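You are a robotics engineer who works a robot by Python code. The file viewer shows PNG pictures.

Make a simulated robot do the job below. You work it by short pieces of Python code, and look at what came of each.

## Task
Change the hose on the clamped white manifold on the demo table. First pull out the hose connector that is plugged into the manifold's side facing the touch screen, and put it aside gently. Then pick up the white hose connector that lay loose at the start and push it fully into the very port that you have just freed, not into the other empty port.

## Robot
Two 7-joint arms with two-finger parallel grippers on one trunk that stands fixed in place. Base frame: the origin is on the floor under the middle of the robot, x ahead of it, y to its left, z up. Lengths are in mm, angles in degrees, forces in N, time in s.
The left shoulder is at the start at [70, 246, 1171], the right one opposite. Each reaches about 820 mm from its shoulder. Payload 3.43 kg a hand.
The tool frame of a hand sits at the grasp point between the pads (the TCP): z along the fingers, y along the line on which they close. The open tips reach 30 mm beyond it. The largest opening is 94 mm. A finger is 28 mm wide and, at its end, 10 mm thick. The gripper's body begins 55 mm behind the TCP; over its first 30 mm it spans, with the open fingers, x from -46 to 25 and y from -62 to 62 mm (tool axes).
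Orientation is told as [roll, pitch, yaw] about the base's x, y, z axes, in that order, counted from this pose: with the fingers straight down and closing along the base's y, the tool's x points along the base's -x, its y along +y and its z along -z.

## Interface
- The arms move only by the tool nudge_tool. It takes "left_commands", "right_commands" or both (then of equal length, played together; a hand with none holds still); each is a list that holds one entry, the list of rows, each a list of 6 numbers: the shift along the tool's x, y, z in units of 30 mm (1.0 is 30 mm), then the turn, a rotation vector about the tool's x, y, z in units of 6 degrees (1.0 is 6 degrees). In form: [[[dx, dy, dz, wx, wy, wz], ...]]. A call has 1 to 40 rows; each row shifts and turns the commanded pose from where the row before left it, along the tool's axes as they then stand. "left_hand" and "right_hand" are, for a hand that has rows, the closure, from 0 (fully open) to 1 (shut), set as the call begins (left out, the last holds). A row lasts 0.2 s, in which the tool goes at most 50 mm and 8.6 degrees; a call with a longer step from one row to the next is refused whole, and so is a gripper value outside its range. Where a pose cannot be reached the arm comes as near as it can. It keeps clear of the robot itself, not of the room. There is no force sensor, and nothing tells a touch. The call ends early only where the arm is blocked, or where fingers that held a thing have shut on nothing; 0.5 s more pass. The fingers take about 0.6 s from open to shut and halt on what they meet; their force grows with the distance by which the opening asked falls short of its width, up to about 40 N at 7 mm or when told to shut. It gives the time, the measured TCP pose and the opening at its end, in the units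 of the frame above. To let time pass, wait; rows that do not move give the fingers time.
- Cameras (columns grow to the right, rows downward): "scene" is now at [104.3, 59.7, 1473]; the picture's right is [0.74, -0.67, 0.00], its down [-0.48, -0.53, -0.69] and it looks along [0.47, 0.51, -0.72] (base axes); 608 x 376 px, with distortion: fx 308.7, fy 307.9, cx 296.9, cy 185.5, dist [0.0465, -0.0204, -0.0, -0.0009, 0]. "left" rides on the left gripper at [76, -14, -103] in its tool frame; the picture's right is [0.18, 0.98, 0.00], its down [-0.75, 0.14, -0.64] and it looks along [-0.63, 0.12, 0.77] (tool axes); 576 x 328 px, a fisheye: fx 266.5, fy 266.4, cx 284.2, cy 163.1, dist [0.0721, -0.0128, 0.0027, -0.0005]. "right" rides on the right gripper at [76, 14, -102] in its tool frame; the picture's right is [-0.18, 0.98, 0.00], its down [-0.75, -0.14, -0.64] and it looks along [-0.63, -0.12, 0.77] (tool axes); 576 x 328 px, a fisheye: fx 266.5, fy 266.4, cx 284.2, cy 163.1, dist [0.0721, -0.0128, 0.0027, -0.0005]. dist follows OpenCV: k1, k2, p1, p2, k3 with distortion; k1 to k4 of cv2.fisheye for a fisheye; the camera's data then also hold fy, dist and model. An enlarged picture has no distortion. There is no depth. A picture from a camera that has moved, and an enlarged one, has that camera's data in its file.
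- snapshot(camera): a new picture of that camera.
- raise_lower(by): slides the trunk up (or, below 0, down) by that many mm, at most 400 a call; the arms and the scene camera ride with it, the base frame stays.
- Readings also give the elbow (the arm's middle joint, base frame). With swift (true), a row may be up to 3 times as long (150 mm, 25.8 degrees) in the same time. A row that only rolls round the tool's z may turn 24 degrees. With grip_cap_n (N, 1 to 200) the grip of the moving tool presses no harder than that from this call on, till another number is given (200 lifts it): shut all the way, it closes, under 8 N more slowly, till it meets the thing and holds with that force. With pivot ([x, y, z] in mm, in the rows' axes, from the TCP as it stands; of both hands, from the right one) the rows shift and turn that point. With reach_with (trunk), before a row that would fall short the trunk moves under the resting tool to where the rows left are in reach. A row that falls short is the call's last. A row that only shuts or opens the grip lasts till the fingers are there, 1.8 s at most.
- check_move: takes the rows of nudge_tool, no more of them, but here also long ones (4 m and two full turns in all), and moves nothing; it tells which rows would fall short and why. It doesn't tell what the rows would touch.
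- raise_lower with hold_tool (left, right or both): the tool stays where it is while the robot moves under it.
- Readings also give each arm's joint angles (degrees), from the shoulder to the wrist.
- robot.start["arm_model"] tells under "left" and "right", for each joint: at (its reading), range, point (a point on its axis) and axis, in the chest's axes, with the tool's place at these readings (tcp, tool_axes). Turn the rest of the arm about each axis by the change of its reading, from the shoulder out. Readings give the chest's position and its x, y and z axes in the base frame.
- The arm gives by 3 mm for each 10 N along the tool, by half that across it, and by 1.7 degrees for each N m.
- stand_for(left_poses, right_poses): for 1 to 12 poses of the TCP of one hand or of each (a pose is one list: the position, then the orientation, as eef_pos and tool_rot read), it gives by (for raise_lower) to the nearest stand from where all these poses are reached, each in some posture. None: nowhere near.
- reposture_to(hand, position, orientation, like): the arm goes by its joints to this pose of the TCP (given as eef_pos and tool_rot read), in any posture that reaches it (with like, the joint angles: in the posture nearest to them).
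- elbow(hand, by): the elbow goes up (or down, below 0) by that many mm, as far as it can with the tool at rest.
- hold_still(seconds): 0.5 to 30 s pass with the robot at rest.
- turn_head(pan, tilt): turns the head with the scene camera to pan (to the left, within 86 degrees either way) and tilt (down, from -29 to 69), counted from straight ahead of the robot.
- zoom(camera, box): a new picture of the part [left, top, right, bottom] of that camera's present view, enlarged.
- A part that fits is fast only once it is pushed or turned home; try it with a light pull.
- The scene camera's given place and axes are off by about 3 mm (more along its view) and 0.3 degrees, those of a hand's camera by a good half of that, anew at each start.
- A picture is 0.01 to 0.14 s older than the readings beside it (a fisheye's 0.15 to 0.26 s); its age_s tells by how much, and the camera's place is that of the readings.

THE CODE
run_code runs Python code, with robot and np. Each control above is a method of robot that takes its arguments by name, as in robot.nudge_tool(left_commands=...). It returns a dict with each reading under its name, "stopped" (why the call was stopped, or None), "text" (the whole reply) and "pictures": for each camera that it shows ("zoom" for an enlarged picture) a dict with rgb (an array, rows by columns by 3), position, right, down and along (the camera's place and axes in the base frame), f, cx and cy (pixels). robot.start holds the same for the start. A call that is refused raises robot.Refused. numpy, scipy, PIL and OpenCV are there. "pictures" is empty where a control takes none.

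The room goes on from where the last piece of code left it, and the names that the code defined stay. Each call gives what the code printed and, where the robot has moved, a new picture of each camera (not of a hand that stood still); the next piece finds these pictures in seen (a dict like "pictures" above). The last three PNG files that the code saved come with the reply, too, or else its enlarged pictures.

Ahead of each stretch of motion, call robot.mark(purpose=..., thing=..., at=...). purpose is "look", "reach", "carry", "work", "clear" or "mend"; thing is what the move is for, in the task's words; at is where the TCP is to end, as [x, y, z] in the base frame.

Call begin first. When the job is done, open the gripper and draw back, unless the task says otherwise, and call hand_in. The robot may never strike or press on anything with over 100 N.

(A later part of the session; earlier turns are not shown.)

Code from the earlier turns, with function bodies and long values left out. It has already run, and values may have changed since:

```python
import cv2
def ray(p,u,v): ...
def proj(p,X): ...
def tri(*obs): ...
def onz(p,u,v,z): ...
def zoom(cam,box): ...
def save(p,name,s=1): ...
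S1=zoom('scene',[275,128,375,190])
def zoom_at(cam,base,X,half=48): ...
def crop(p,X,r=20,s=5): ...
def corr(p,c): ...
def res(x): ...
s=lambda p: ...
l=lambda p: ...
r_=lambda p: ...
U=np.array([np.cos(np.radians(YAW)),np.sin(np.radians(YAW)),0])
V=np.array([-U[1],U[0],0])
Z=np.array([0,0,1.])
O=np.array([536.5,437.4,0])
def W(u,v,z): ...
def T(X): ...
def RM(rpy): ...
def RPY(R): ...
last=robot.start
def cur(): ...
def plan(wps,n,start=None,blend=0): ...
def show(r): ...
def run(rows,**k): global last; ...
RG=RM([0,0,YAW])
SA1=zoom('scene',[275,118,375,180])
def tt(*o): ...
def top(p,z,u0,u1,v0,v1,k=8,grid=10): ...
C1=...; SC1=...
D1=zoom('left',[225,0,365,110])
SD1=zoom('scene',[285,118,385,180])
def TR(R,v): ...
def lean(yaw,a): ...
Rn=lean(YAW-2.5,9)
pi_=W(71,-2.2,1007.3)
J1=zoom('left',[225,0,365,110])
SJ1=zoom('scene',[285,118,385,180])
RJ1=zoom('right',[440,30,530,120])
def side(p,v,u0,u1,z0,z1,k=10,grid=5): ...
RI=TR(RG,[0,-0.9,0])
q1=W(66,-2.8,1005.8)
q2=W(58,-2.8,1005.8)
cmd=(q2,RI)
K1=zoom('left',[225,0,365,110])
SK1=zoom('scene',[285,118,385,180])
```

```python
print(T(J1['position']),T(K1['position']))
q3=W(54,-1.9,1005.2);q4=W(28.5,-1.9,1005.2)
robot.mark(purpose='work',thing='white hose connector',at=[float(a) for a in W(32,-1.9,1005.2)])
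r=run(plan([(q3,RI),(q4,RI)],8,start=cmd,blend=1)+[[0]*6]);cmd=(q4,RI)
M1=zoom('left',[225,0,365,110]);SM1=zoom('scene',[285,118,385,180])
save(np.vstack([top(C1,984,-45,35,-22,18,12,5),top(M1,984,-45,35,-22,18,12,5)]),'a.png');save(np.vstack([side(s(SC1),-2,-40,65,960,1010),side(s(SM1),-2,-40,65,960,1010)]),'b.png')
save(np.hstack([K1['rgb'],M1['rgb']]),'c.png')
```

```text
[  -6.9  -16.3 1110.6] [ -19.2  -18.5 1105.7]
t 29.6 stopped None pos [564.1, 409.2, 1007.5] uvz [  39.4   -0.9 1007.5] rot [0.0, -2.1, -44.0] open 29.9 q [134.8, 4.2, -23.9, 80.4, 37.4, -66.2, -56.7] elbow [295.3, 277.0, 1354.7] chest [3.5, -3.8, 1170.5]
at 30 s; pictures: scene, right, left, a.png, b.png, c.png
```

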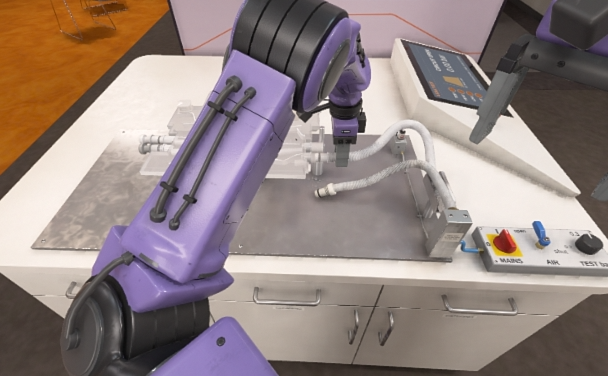

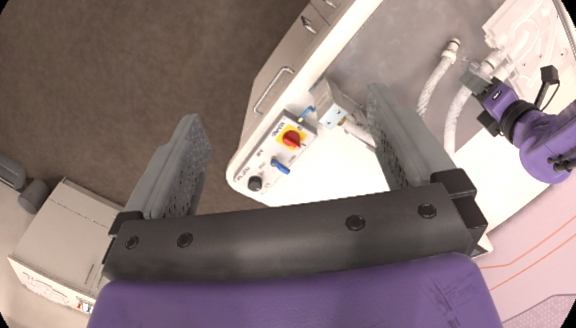

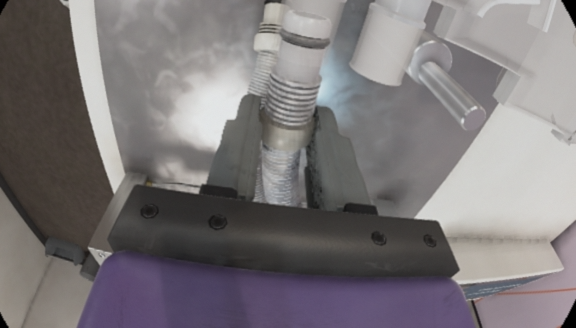

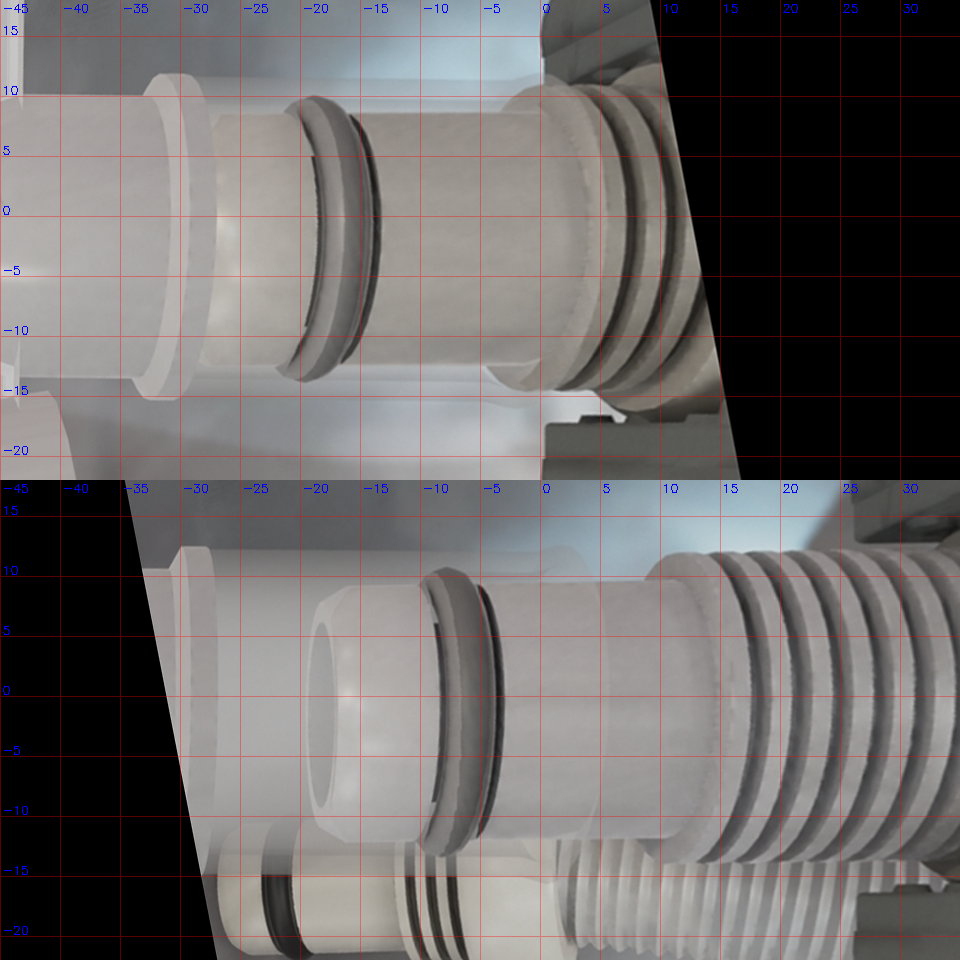

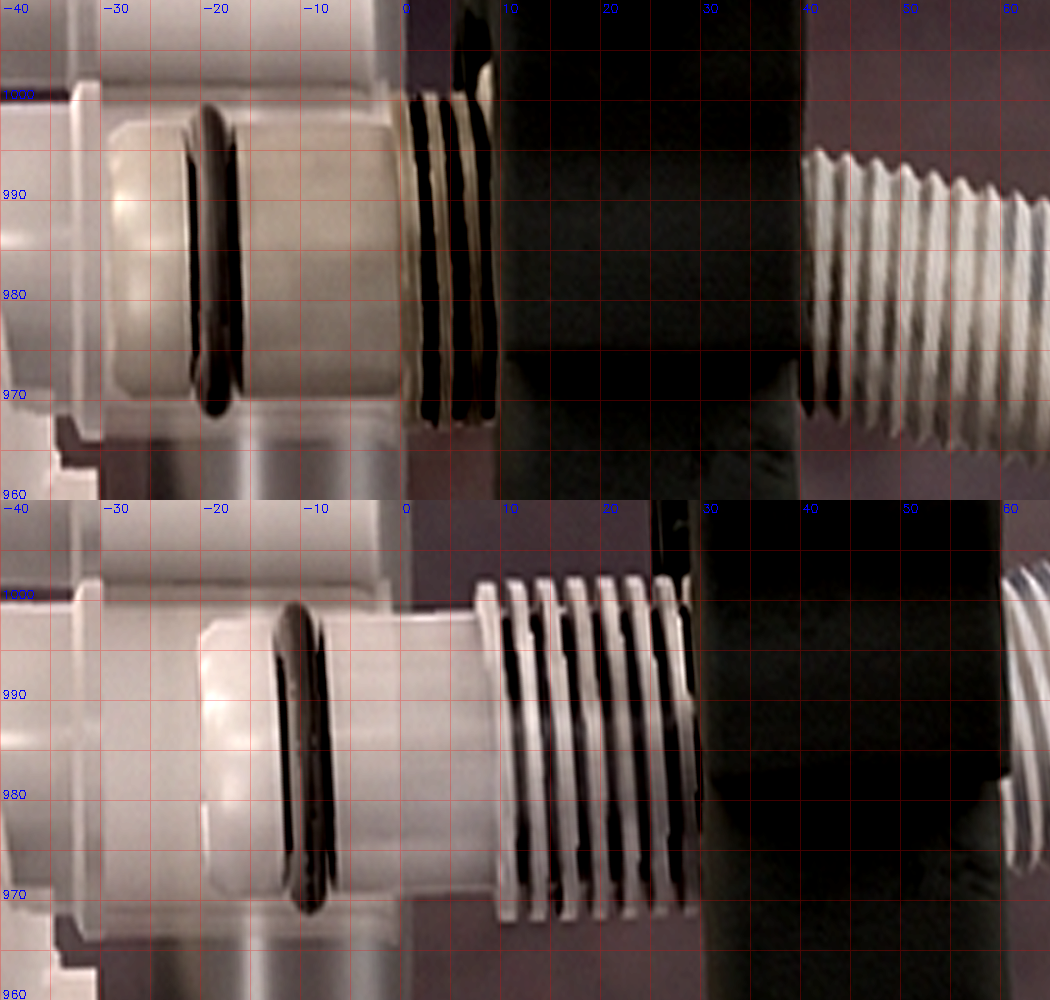

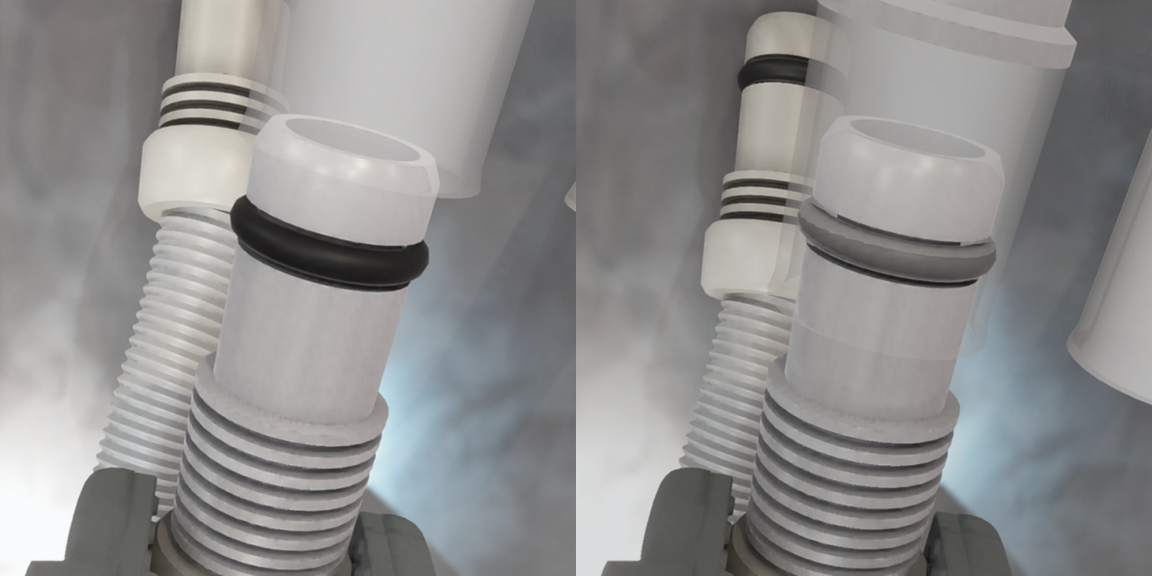

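```python
print(last['chest axes'])
def give(r,cmdp):
    Rc=np.array(r['chest axes']).T;pc=np.array(r['chest position'])
    pr=Rc.T@(np.array(r['left_eef_pos'])-pc)+[0,0,1171]
    print('total give',T(r['left_eef_pos'])-T(cmdp),'arm only',T(pr)-T(cmdp))
give(last,q4)
RI2=TR(RG,[0,0.3,0]);q5=W(23,-2.4,1003.5)
r=run(plan([(q5,RI2)],4,start=cmd)+[[0]*6]);cmd=(q5,RI2);give(r,q5)
M2=zoom('left',[225,0,365,110]);SM2=zoom('scene',[285,118,385,180])
save(top(M2,984,-45,35,-22,18,12,5),'a.png');save(side(s(SM2),-2,-40,65,960,1010),'b.png')
```

```text
[[1.0, -0.0003, -0.0027], [0.0003, 1.0, 0.0029], [0.0027, -0.0029, 1.0]]
total give [10.9  1.   2.3] arm only [6.2 1.3 3.1]
t 30.8 stopped None pos [561.0, 408.0, 1005.2] uvz [  38.1   -3.9 1005.2] rot [0.3, -1.1, -44.1] open 29.9 q [134.8, 3.7, -24.3, 80.9, 36.9, -66.1, -56.6] elbow [295.8, 277.6, 1354.6] chest [3.0, -5.1, 1171.4]
total give [15.1 -1.5  1.7] arm only [9.6 0.  1.3]
at 31 s; pictures: scene, a.png, b.png
```

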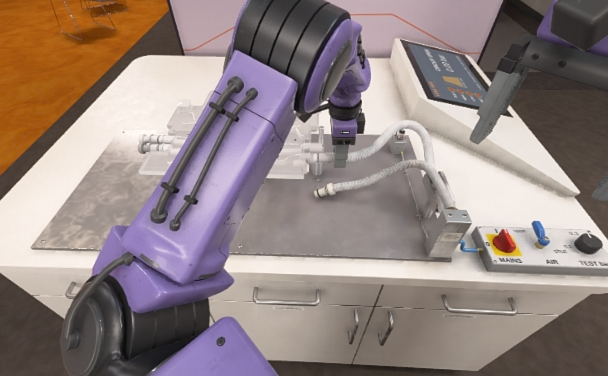

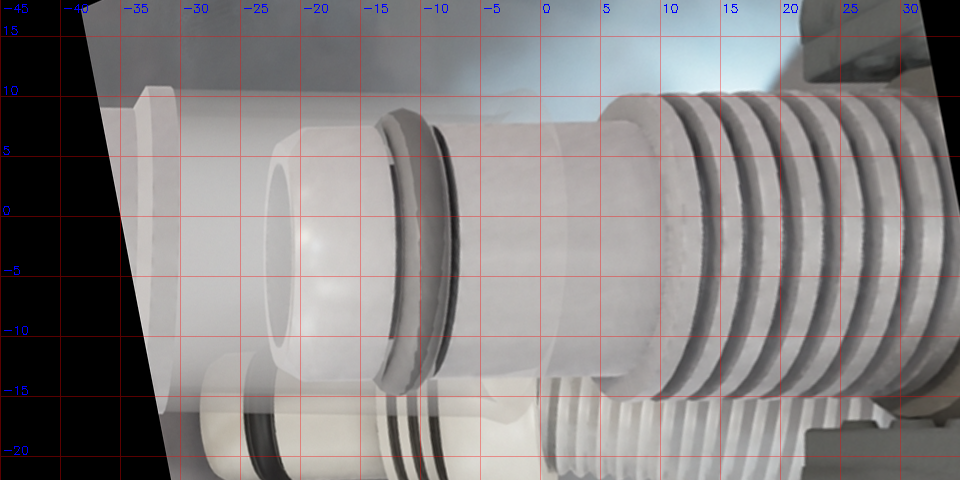

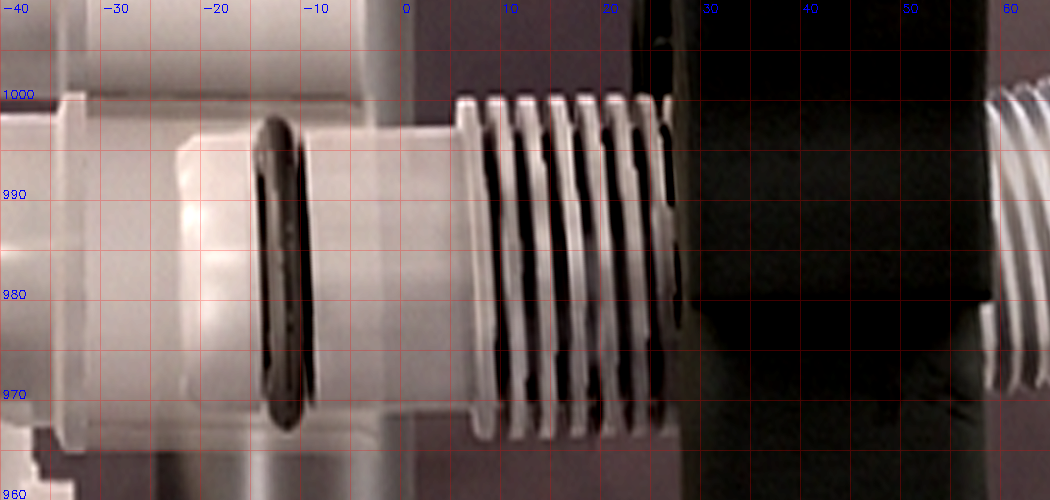

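```python
print(last['text'])
def gray(im): return cv2.cvtColor(np.ascontiguousarray(im).astype(np.uint8),cv2.COLOR_RGB2GRAY).astype(np.float32)
def norm_view(p,x0=0.02,y0=-0.10,n=240,f=1900):
    xx,yy=np.meshgrid(x0+np.arange(n)/f,y0+np.arange(n)/f)
    return cv2.remap(gray(p['rgb']),(xx*p['f']+p['cx']).astype(np.float32),(yy*p['f']+p['cy']).astype(np.float32),cv2.INTER_CUBIC)
ref=norm_view(SA1)[95:185,30:150]
for n,p in dict(S1=S1,A=SA1,C=SC1,D=SD1,J=SJ1,K=SK1,M1=SM1,M2=SM2).items():
    m=cv2.matchTemplate(norm_view(p),ref,cv2.TM_CCOEFF_NORMED);_,mx,_,loc=cv2.minMaxLoc(m)
    print(n,round(mx,2),(np.array(loc)-[30,95])/1900*830)
save(np.vstack([SC1['rgb'][100:330],SM1['rgb'][100:330],SM2['rgb'][100:330]]),'a.png',1.7)
save(np.hstack([M1['rgb'],M2['rgb']]),'b.png')
M3=zoom('left',[230,80,345,190]);save(M3,'c.png')
```

```text
time: 30.8
left_eef_pos: [561.0, 408.0, 1005.2]
left_tool_rot: [0.3, -1.1, -44.1]
left_opening: 29.9
left_joint angles: [134.8, 3.7, -24.3, 80.9, 36.9, -66.1, -56.6]
left_elbow: [295.8, 277.6, 1354.6]
right_eef_pos: [420.2, 71.5, 1303.5]
right_tool_rot: [0.3, 0.3, 0.0]
right_opening: 94.2
right_joint angles: [145.7, -4.9, 69.9, 58.5, 103.4, 127.6, -166.1]
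right_elbow: [239.8, -193.9, 1400.8]
left joints allow a turn about the tool's z of: [170.0, -240.0]
trunk travel left (down, up): [-751.0, 89.0]
chest position: [3.0, -5.1, 1171.4]
chest axes: [[1.0, -0.0009, -0.0029], [0.0009, 1.0, 0.004], [0.0029, -0.004, 1.0]]
head pan, tilt: [47.7, 46.1]
S1 0.8 [34.51 24.03]
A 1.0 [0. 0.]
C 1.0 [0. 0.]
D 0.98 [0.87 0.  ]
J 0.98 [0.87 0.  ]
K 0.98 [0.44 0.  ]
M1 0.99 [-3.93  0.  ]
M2 0.98 [-4.81  0.  ]
at 31 s; pictures: a.png, b.png, c.png
```

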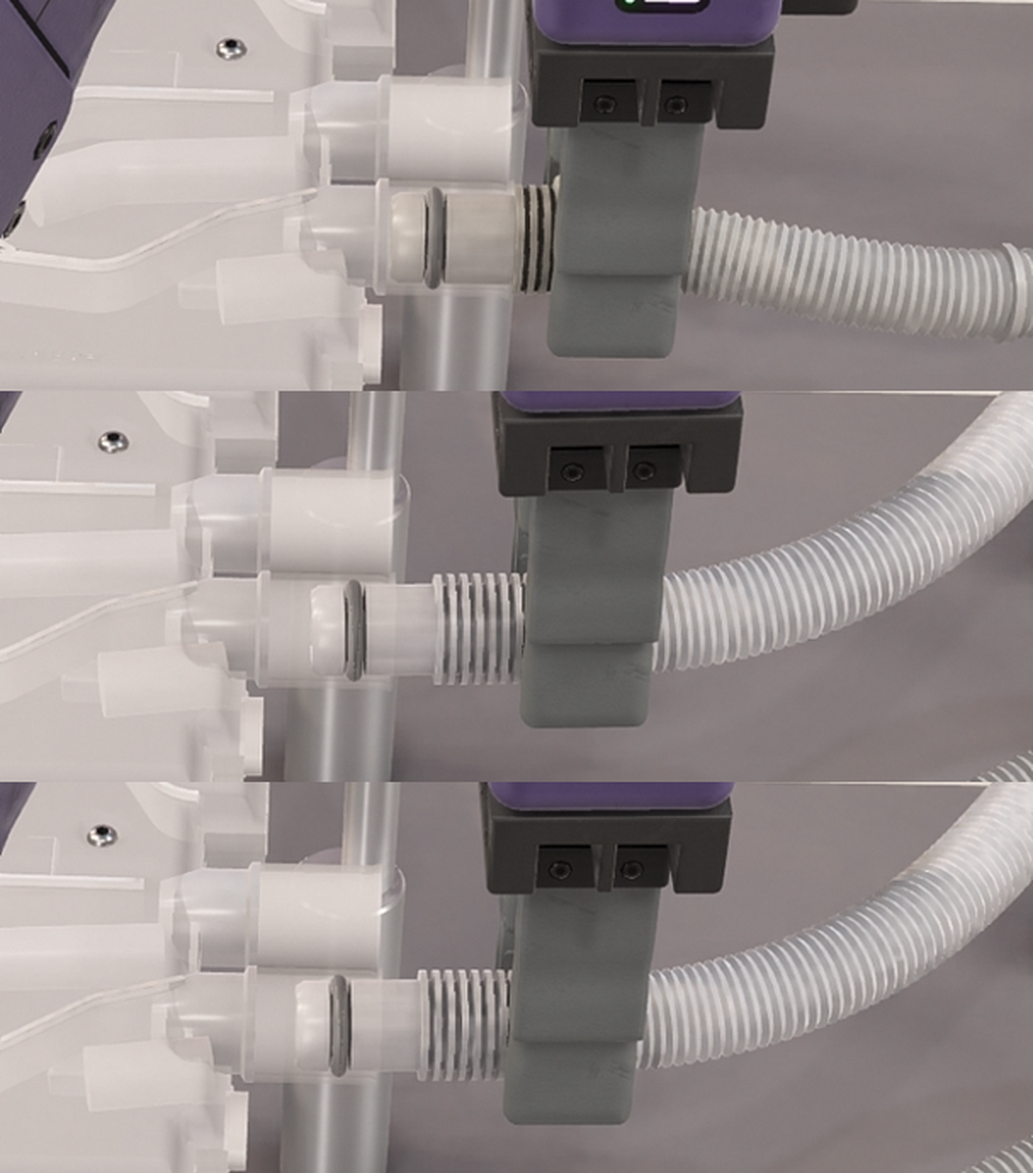

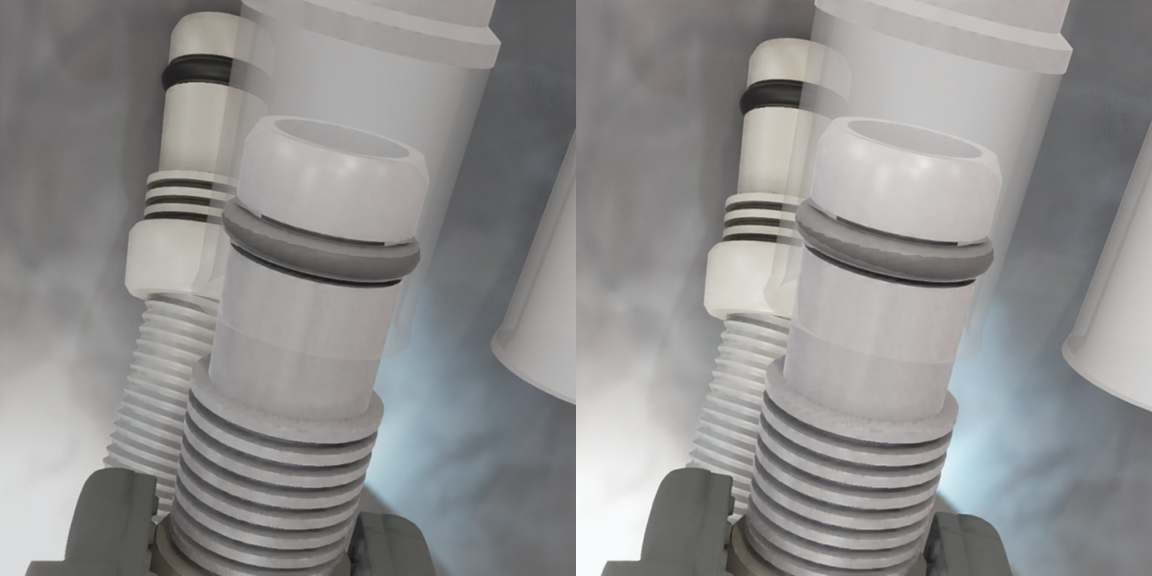

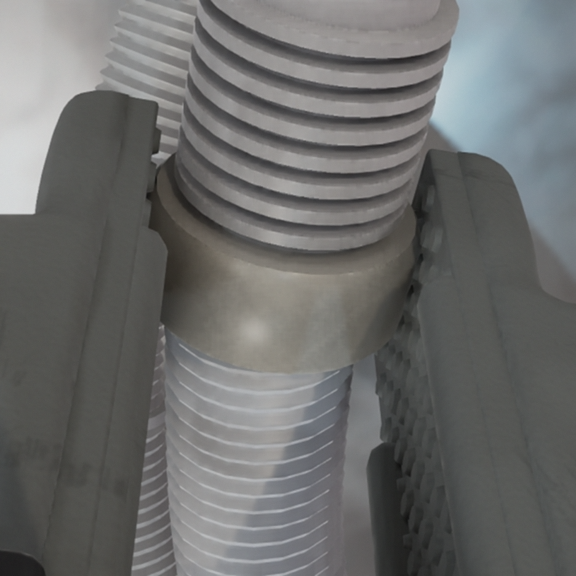

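```python
def gauge(p):
    m=cv2.matchTemplate(norm_view(p),ref,cv2.TM_CCOEFF_NORMED);_,mx,_,(a,b)=cv2.minMaxLoc(m)
    d=(m[b,a-1]-m[b,a+1])/(2*(m[b,a-1]-2*m[b,a]+m[b,a+1]))
    return round(float((a+d-30)/1900*830),2),round(mx,2)
q6=W(19.5,-3.8,1003.7)
r=run(plan([(q6,RI2)],4,start=cmd)+[[0]*6]);cmd=(q6,RI2);give(r,q6)
M4=zoom('left',[225,0,365,110]);SM4=zoom('scene',[285,118,385,180]);print(gauge(SM1),gauge(SM2),gauge(SM4))
save(top(M4,984,-45,35,-22,18,12,5),'a.png');save(side(s(SM4),-2,-40,65,960,1010),'b.png')
```

```text
t 32.4 stopped None pos [554.8, 415.0, 1004.7] uvz [  28.7   -3.3 1004.7] rot [0.4, -0.7, -44.3] open 29.9 q [135.3, 3.7, -24.6, 82.0, 36.3, -65.5, -57.3] elbow [290.6, 278.4, 1356.2] chest [2.1, -4.4, 1171.4]
total give [9.2 0.5 1. ] arm only [5.9 2.1 0.9]
(-3.72, 0.99) (-4.72, 0.98) (-2.52, 0.98)
at 32 s; pictures: scene, left, a.png, b.png
```

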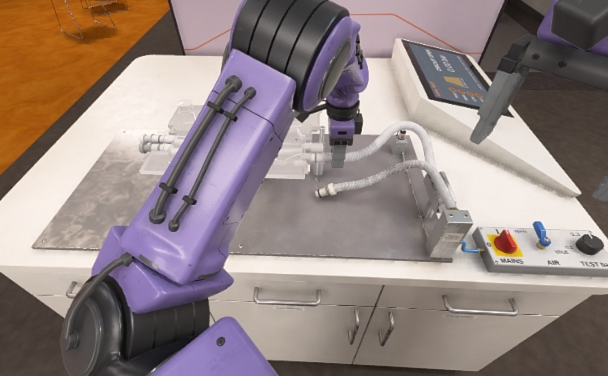

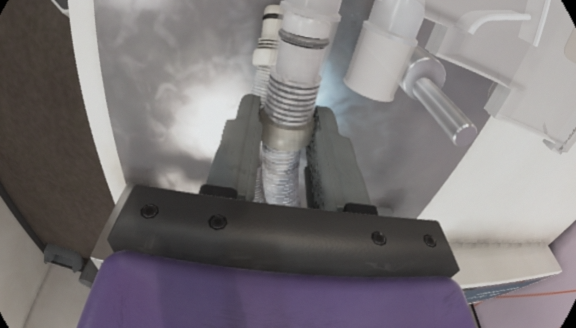

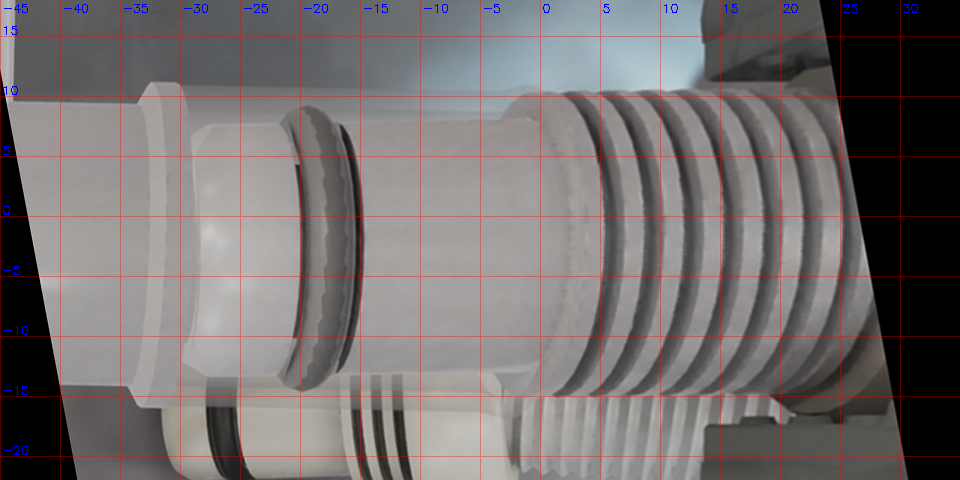

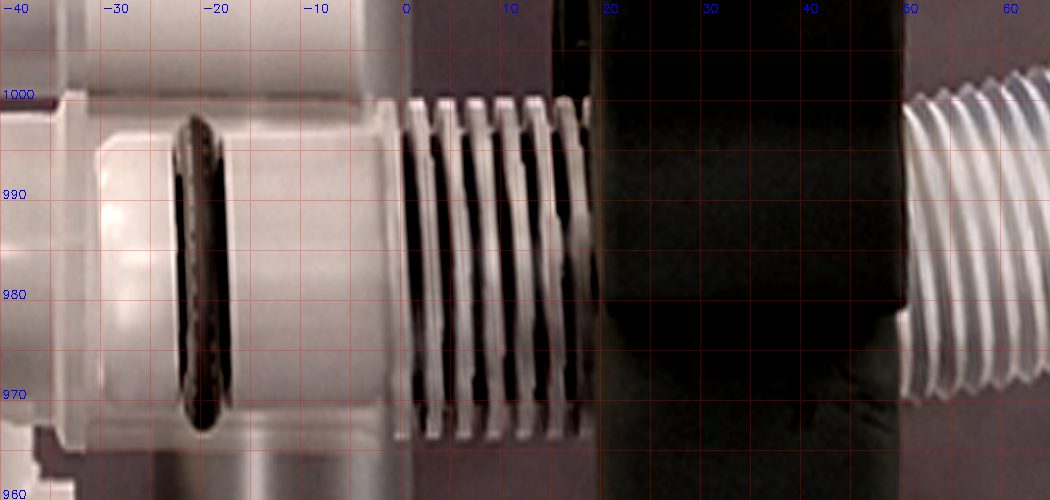

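```python
RI3=TR(RG,[0,-0.5,0]);q7=W(33.5,-3.3,1004.8)
robot.mark(purpose='work',thing='white hose connector',at=[float(a) for a in q7])
r=run(plan([(q7,RI3)],5,start=cmd)+[[0]*6]);cmd=(q7,RI3);give(r,q7)
M5=zoom('left',[225,0,365,110]);SM5=zoom('scene',[285,118,385,180]);print(gauge(SM5))
save(top(M5,984,-45,35,-22,18,12,5),'a.png');save(np.vstack([side(s(SC1),-2,-40,65,960,1010),side(s(SM5),-2,-40,65,960,1010)]),'b.png')
```

```text
t 33.7 stopped None pos [555.2, 415.3, 1004.4] uvz [  28.8   -2.8 1004.4] rot [0.0, -0.5, -43.9] open 29.9 q [134.3, 3.5, -24.2, 80.4, 36.3, -66.9, -55.5] elbow [293.2, 277.7, 1349.2] chest [-1.2, 0.2, 1171.1]
total give [-4.7  0.5 -0.4] arm only [-2.6  1.  -0.8]
(1.68, 0.98)
at 34 s; pictures: scene, right, a.png, b.png
```

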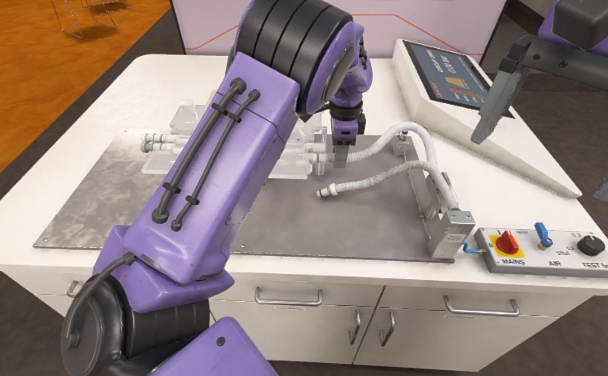

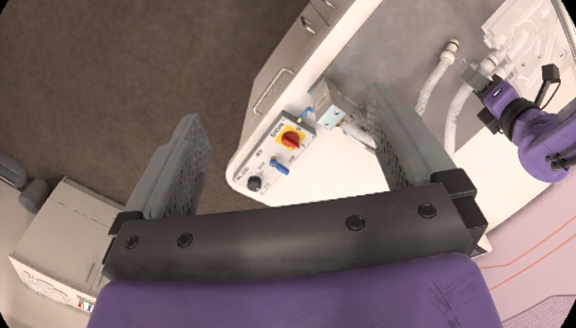

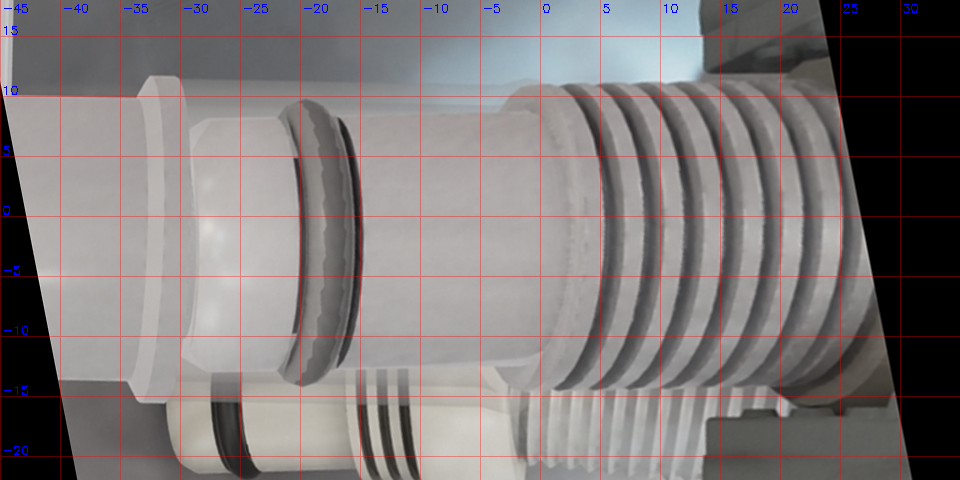

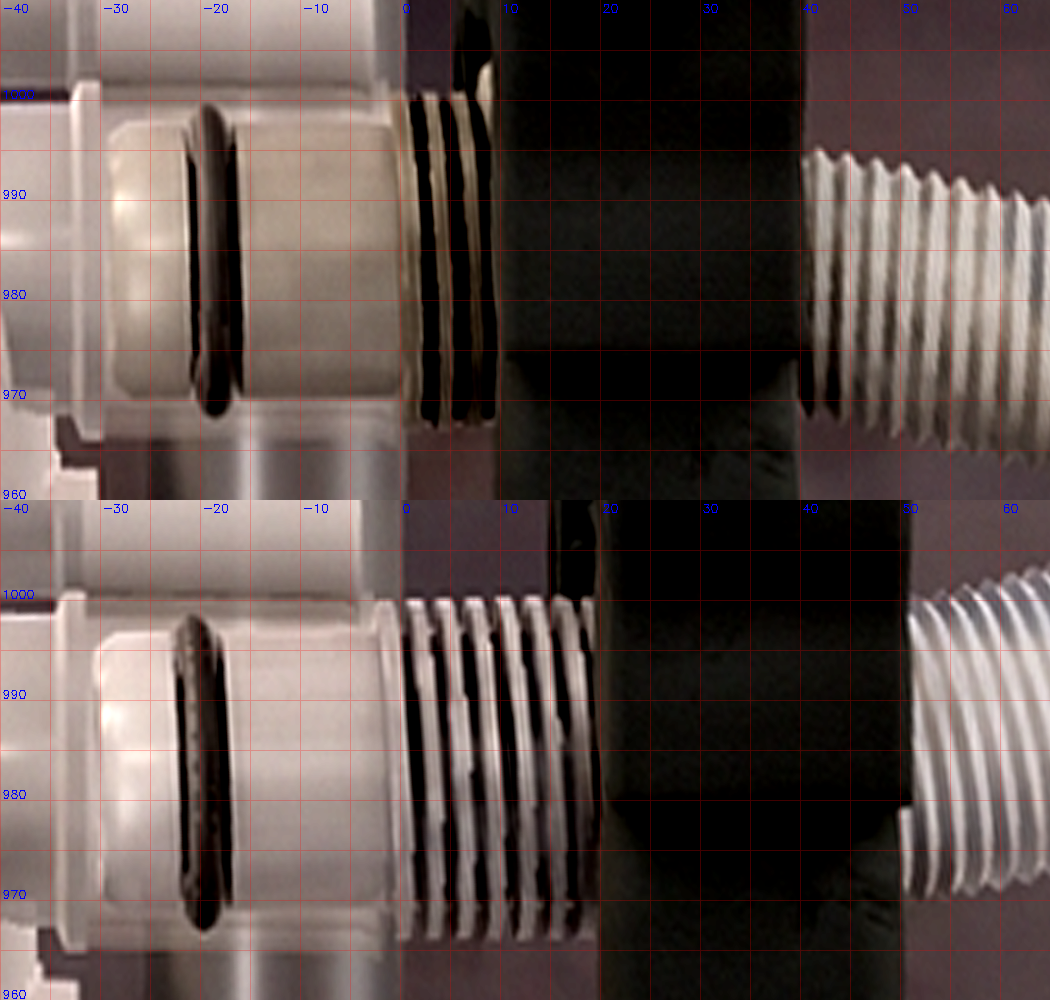

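```python
q8=W(29,-3.3,1005);q9=W(60,-20,1140)
robot.mark(purpose='clear',thing='white hose connector',at=[float(a) for a in q9])
rows=plan([(q8,RI3)],2,start=cmd)+plan([(W(31,-3.3,1060),RG),(q9,RG)],9,start=(q8,RI3),blend=12)
r=run(rows,left_hand=0.15);cmd=(q9,RG)
SN1=zoom('scene',[275,118,375,180]);SN2=zoom('scene',[270,90,608,290]);RN1=zoom('right',[420,20,530,120])
save(np.vstack([side(s(SA1),-2,-40,65,960,1010),side(s(SN1),-2,-40,65,960,1010)]),'a.png');save(SN2,'b.png',1.6);save(RN1,'c.png',1.3)
```

```text
t 36.3 stopped None pos [566.0, 381.3, 1138.8] uvz [  60.3  -19.5 1138.8] rot [0.2, 0.1, -44.1] open 79.7 q [144.4, -1.0, -24.5, 73.2, 41.2, -88.6, -42.3] elbow [259.7, 254.8, 1392.1] chest [0.5, -0.4, 1171.1]
at 36 s; pictures: scene, left, a.png, b.png, c.png
```

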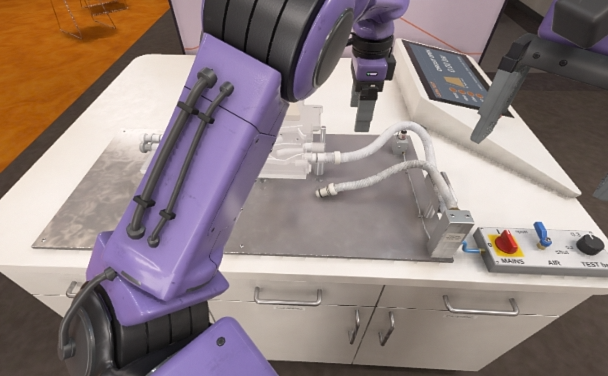

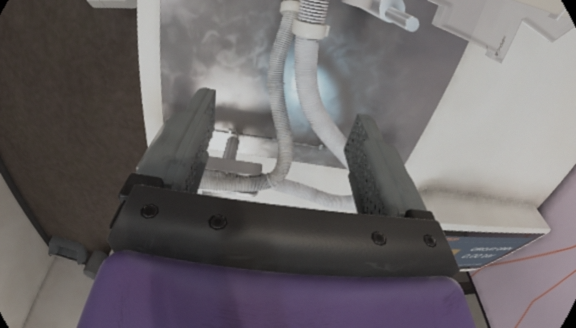

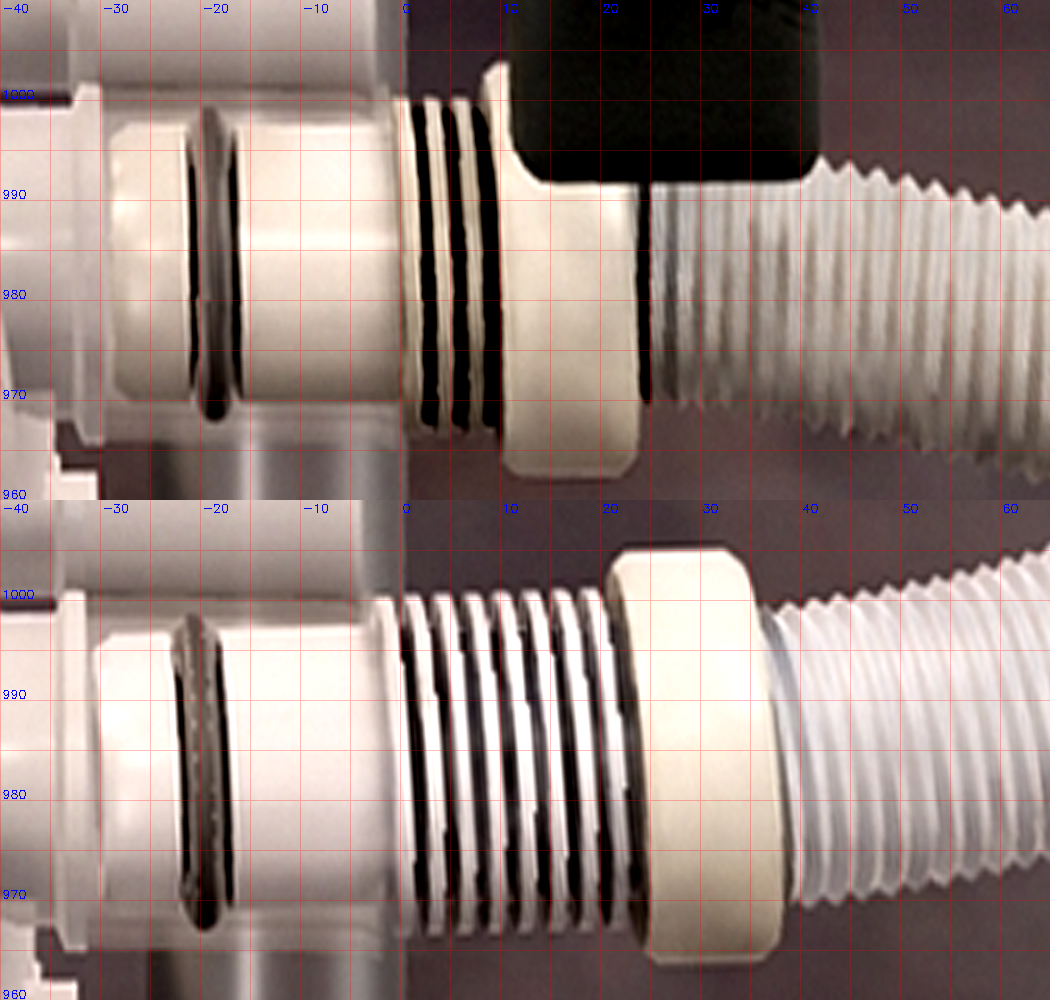

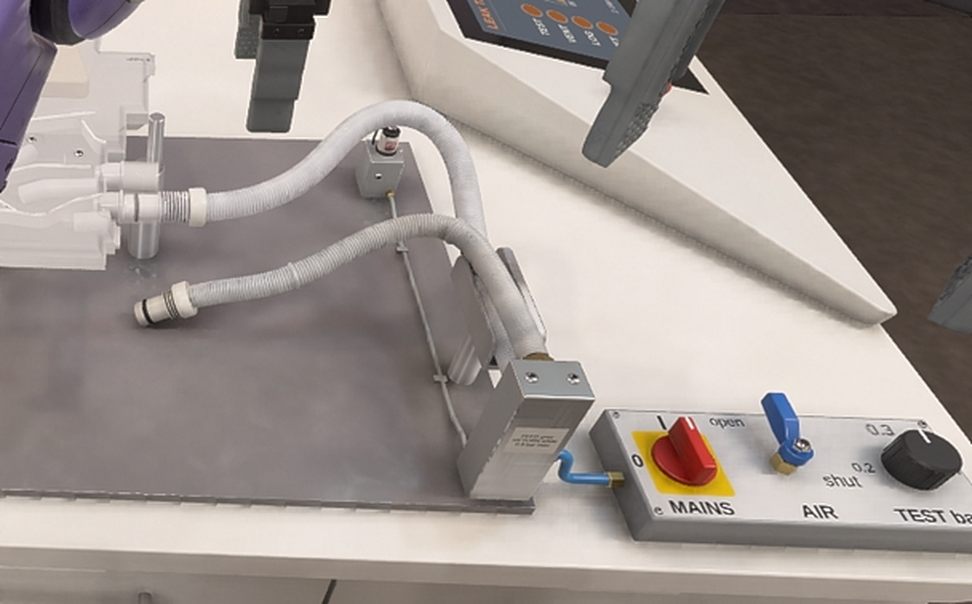

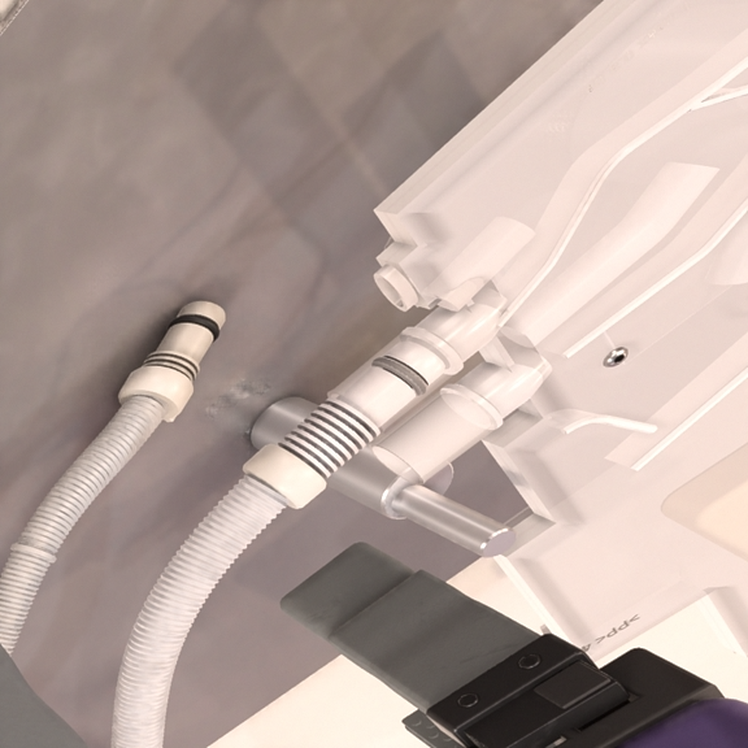

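Request:
hand_in()

```text
Handed in.
```

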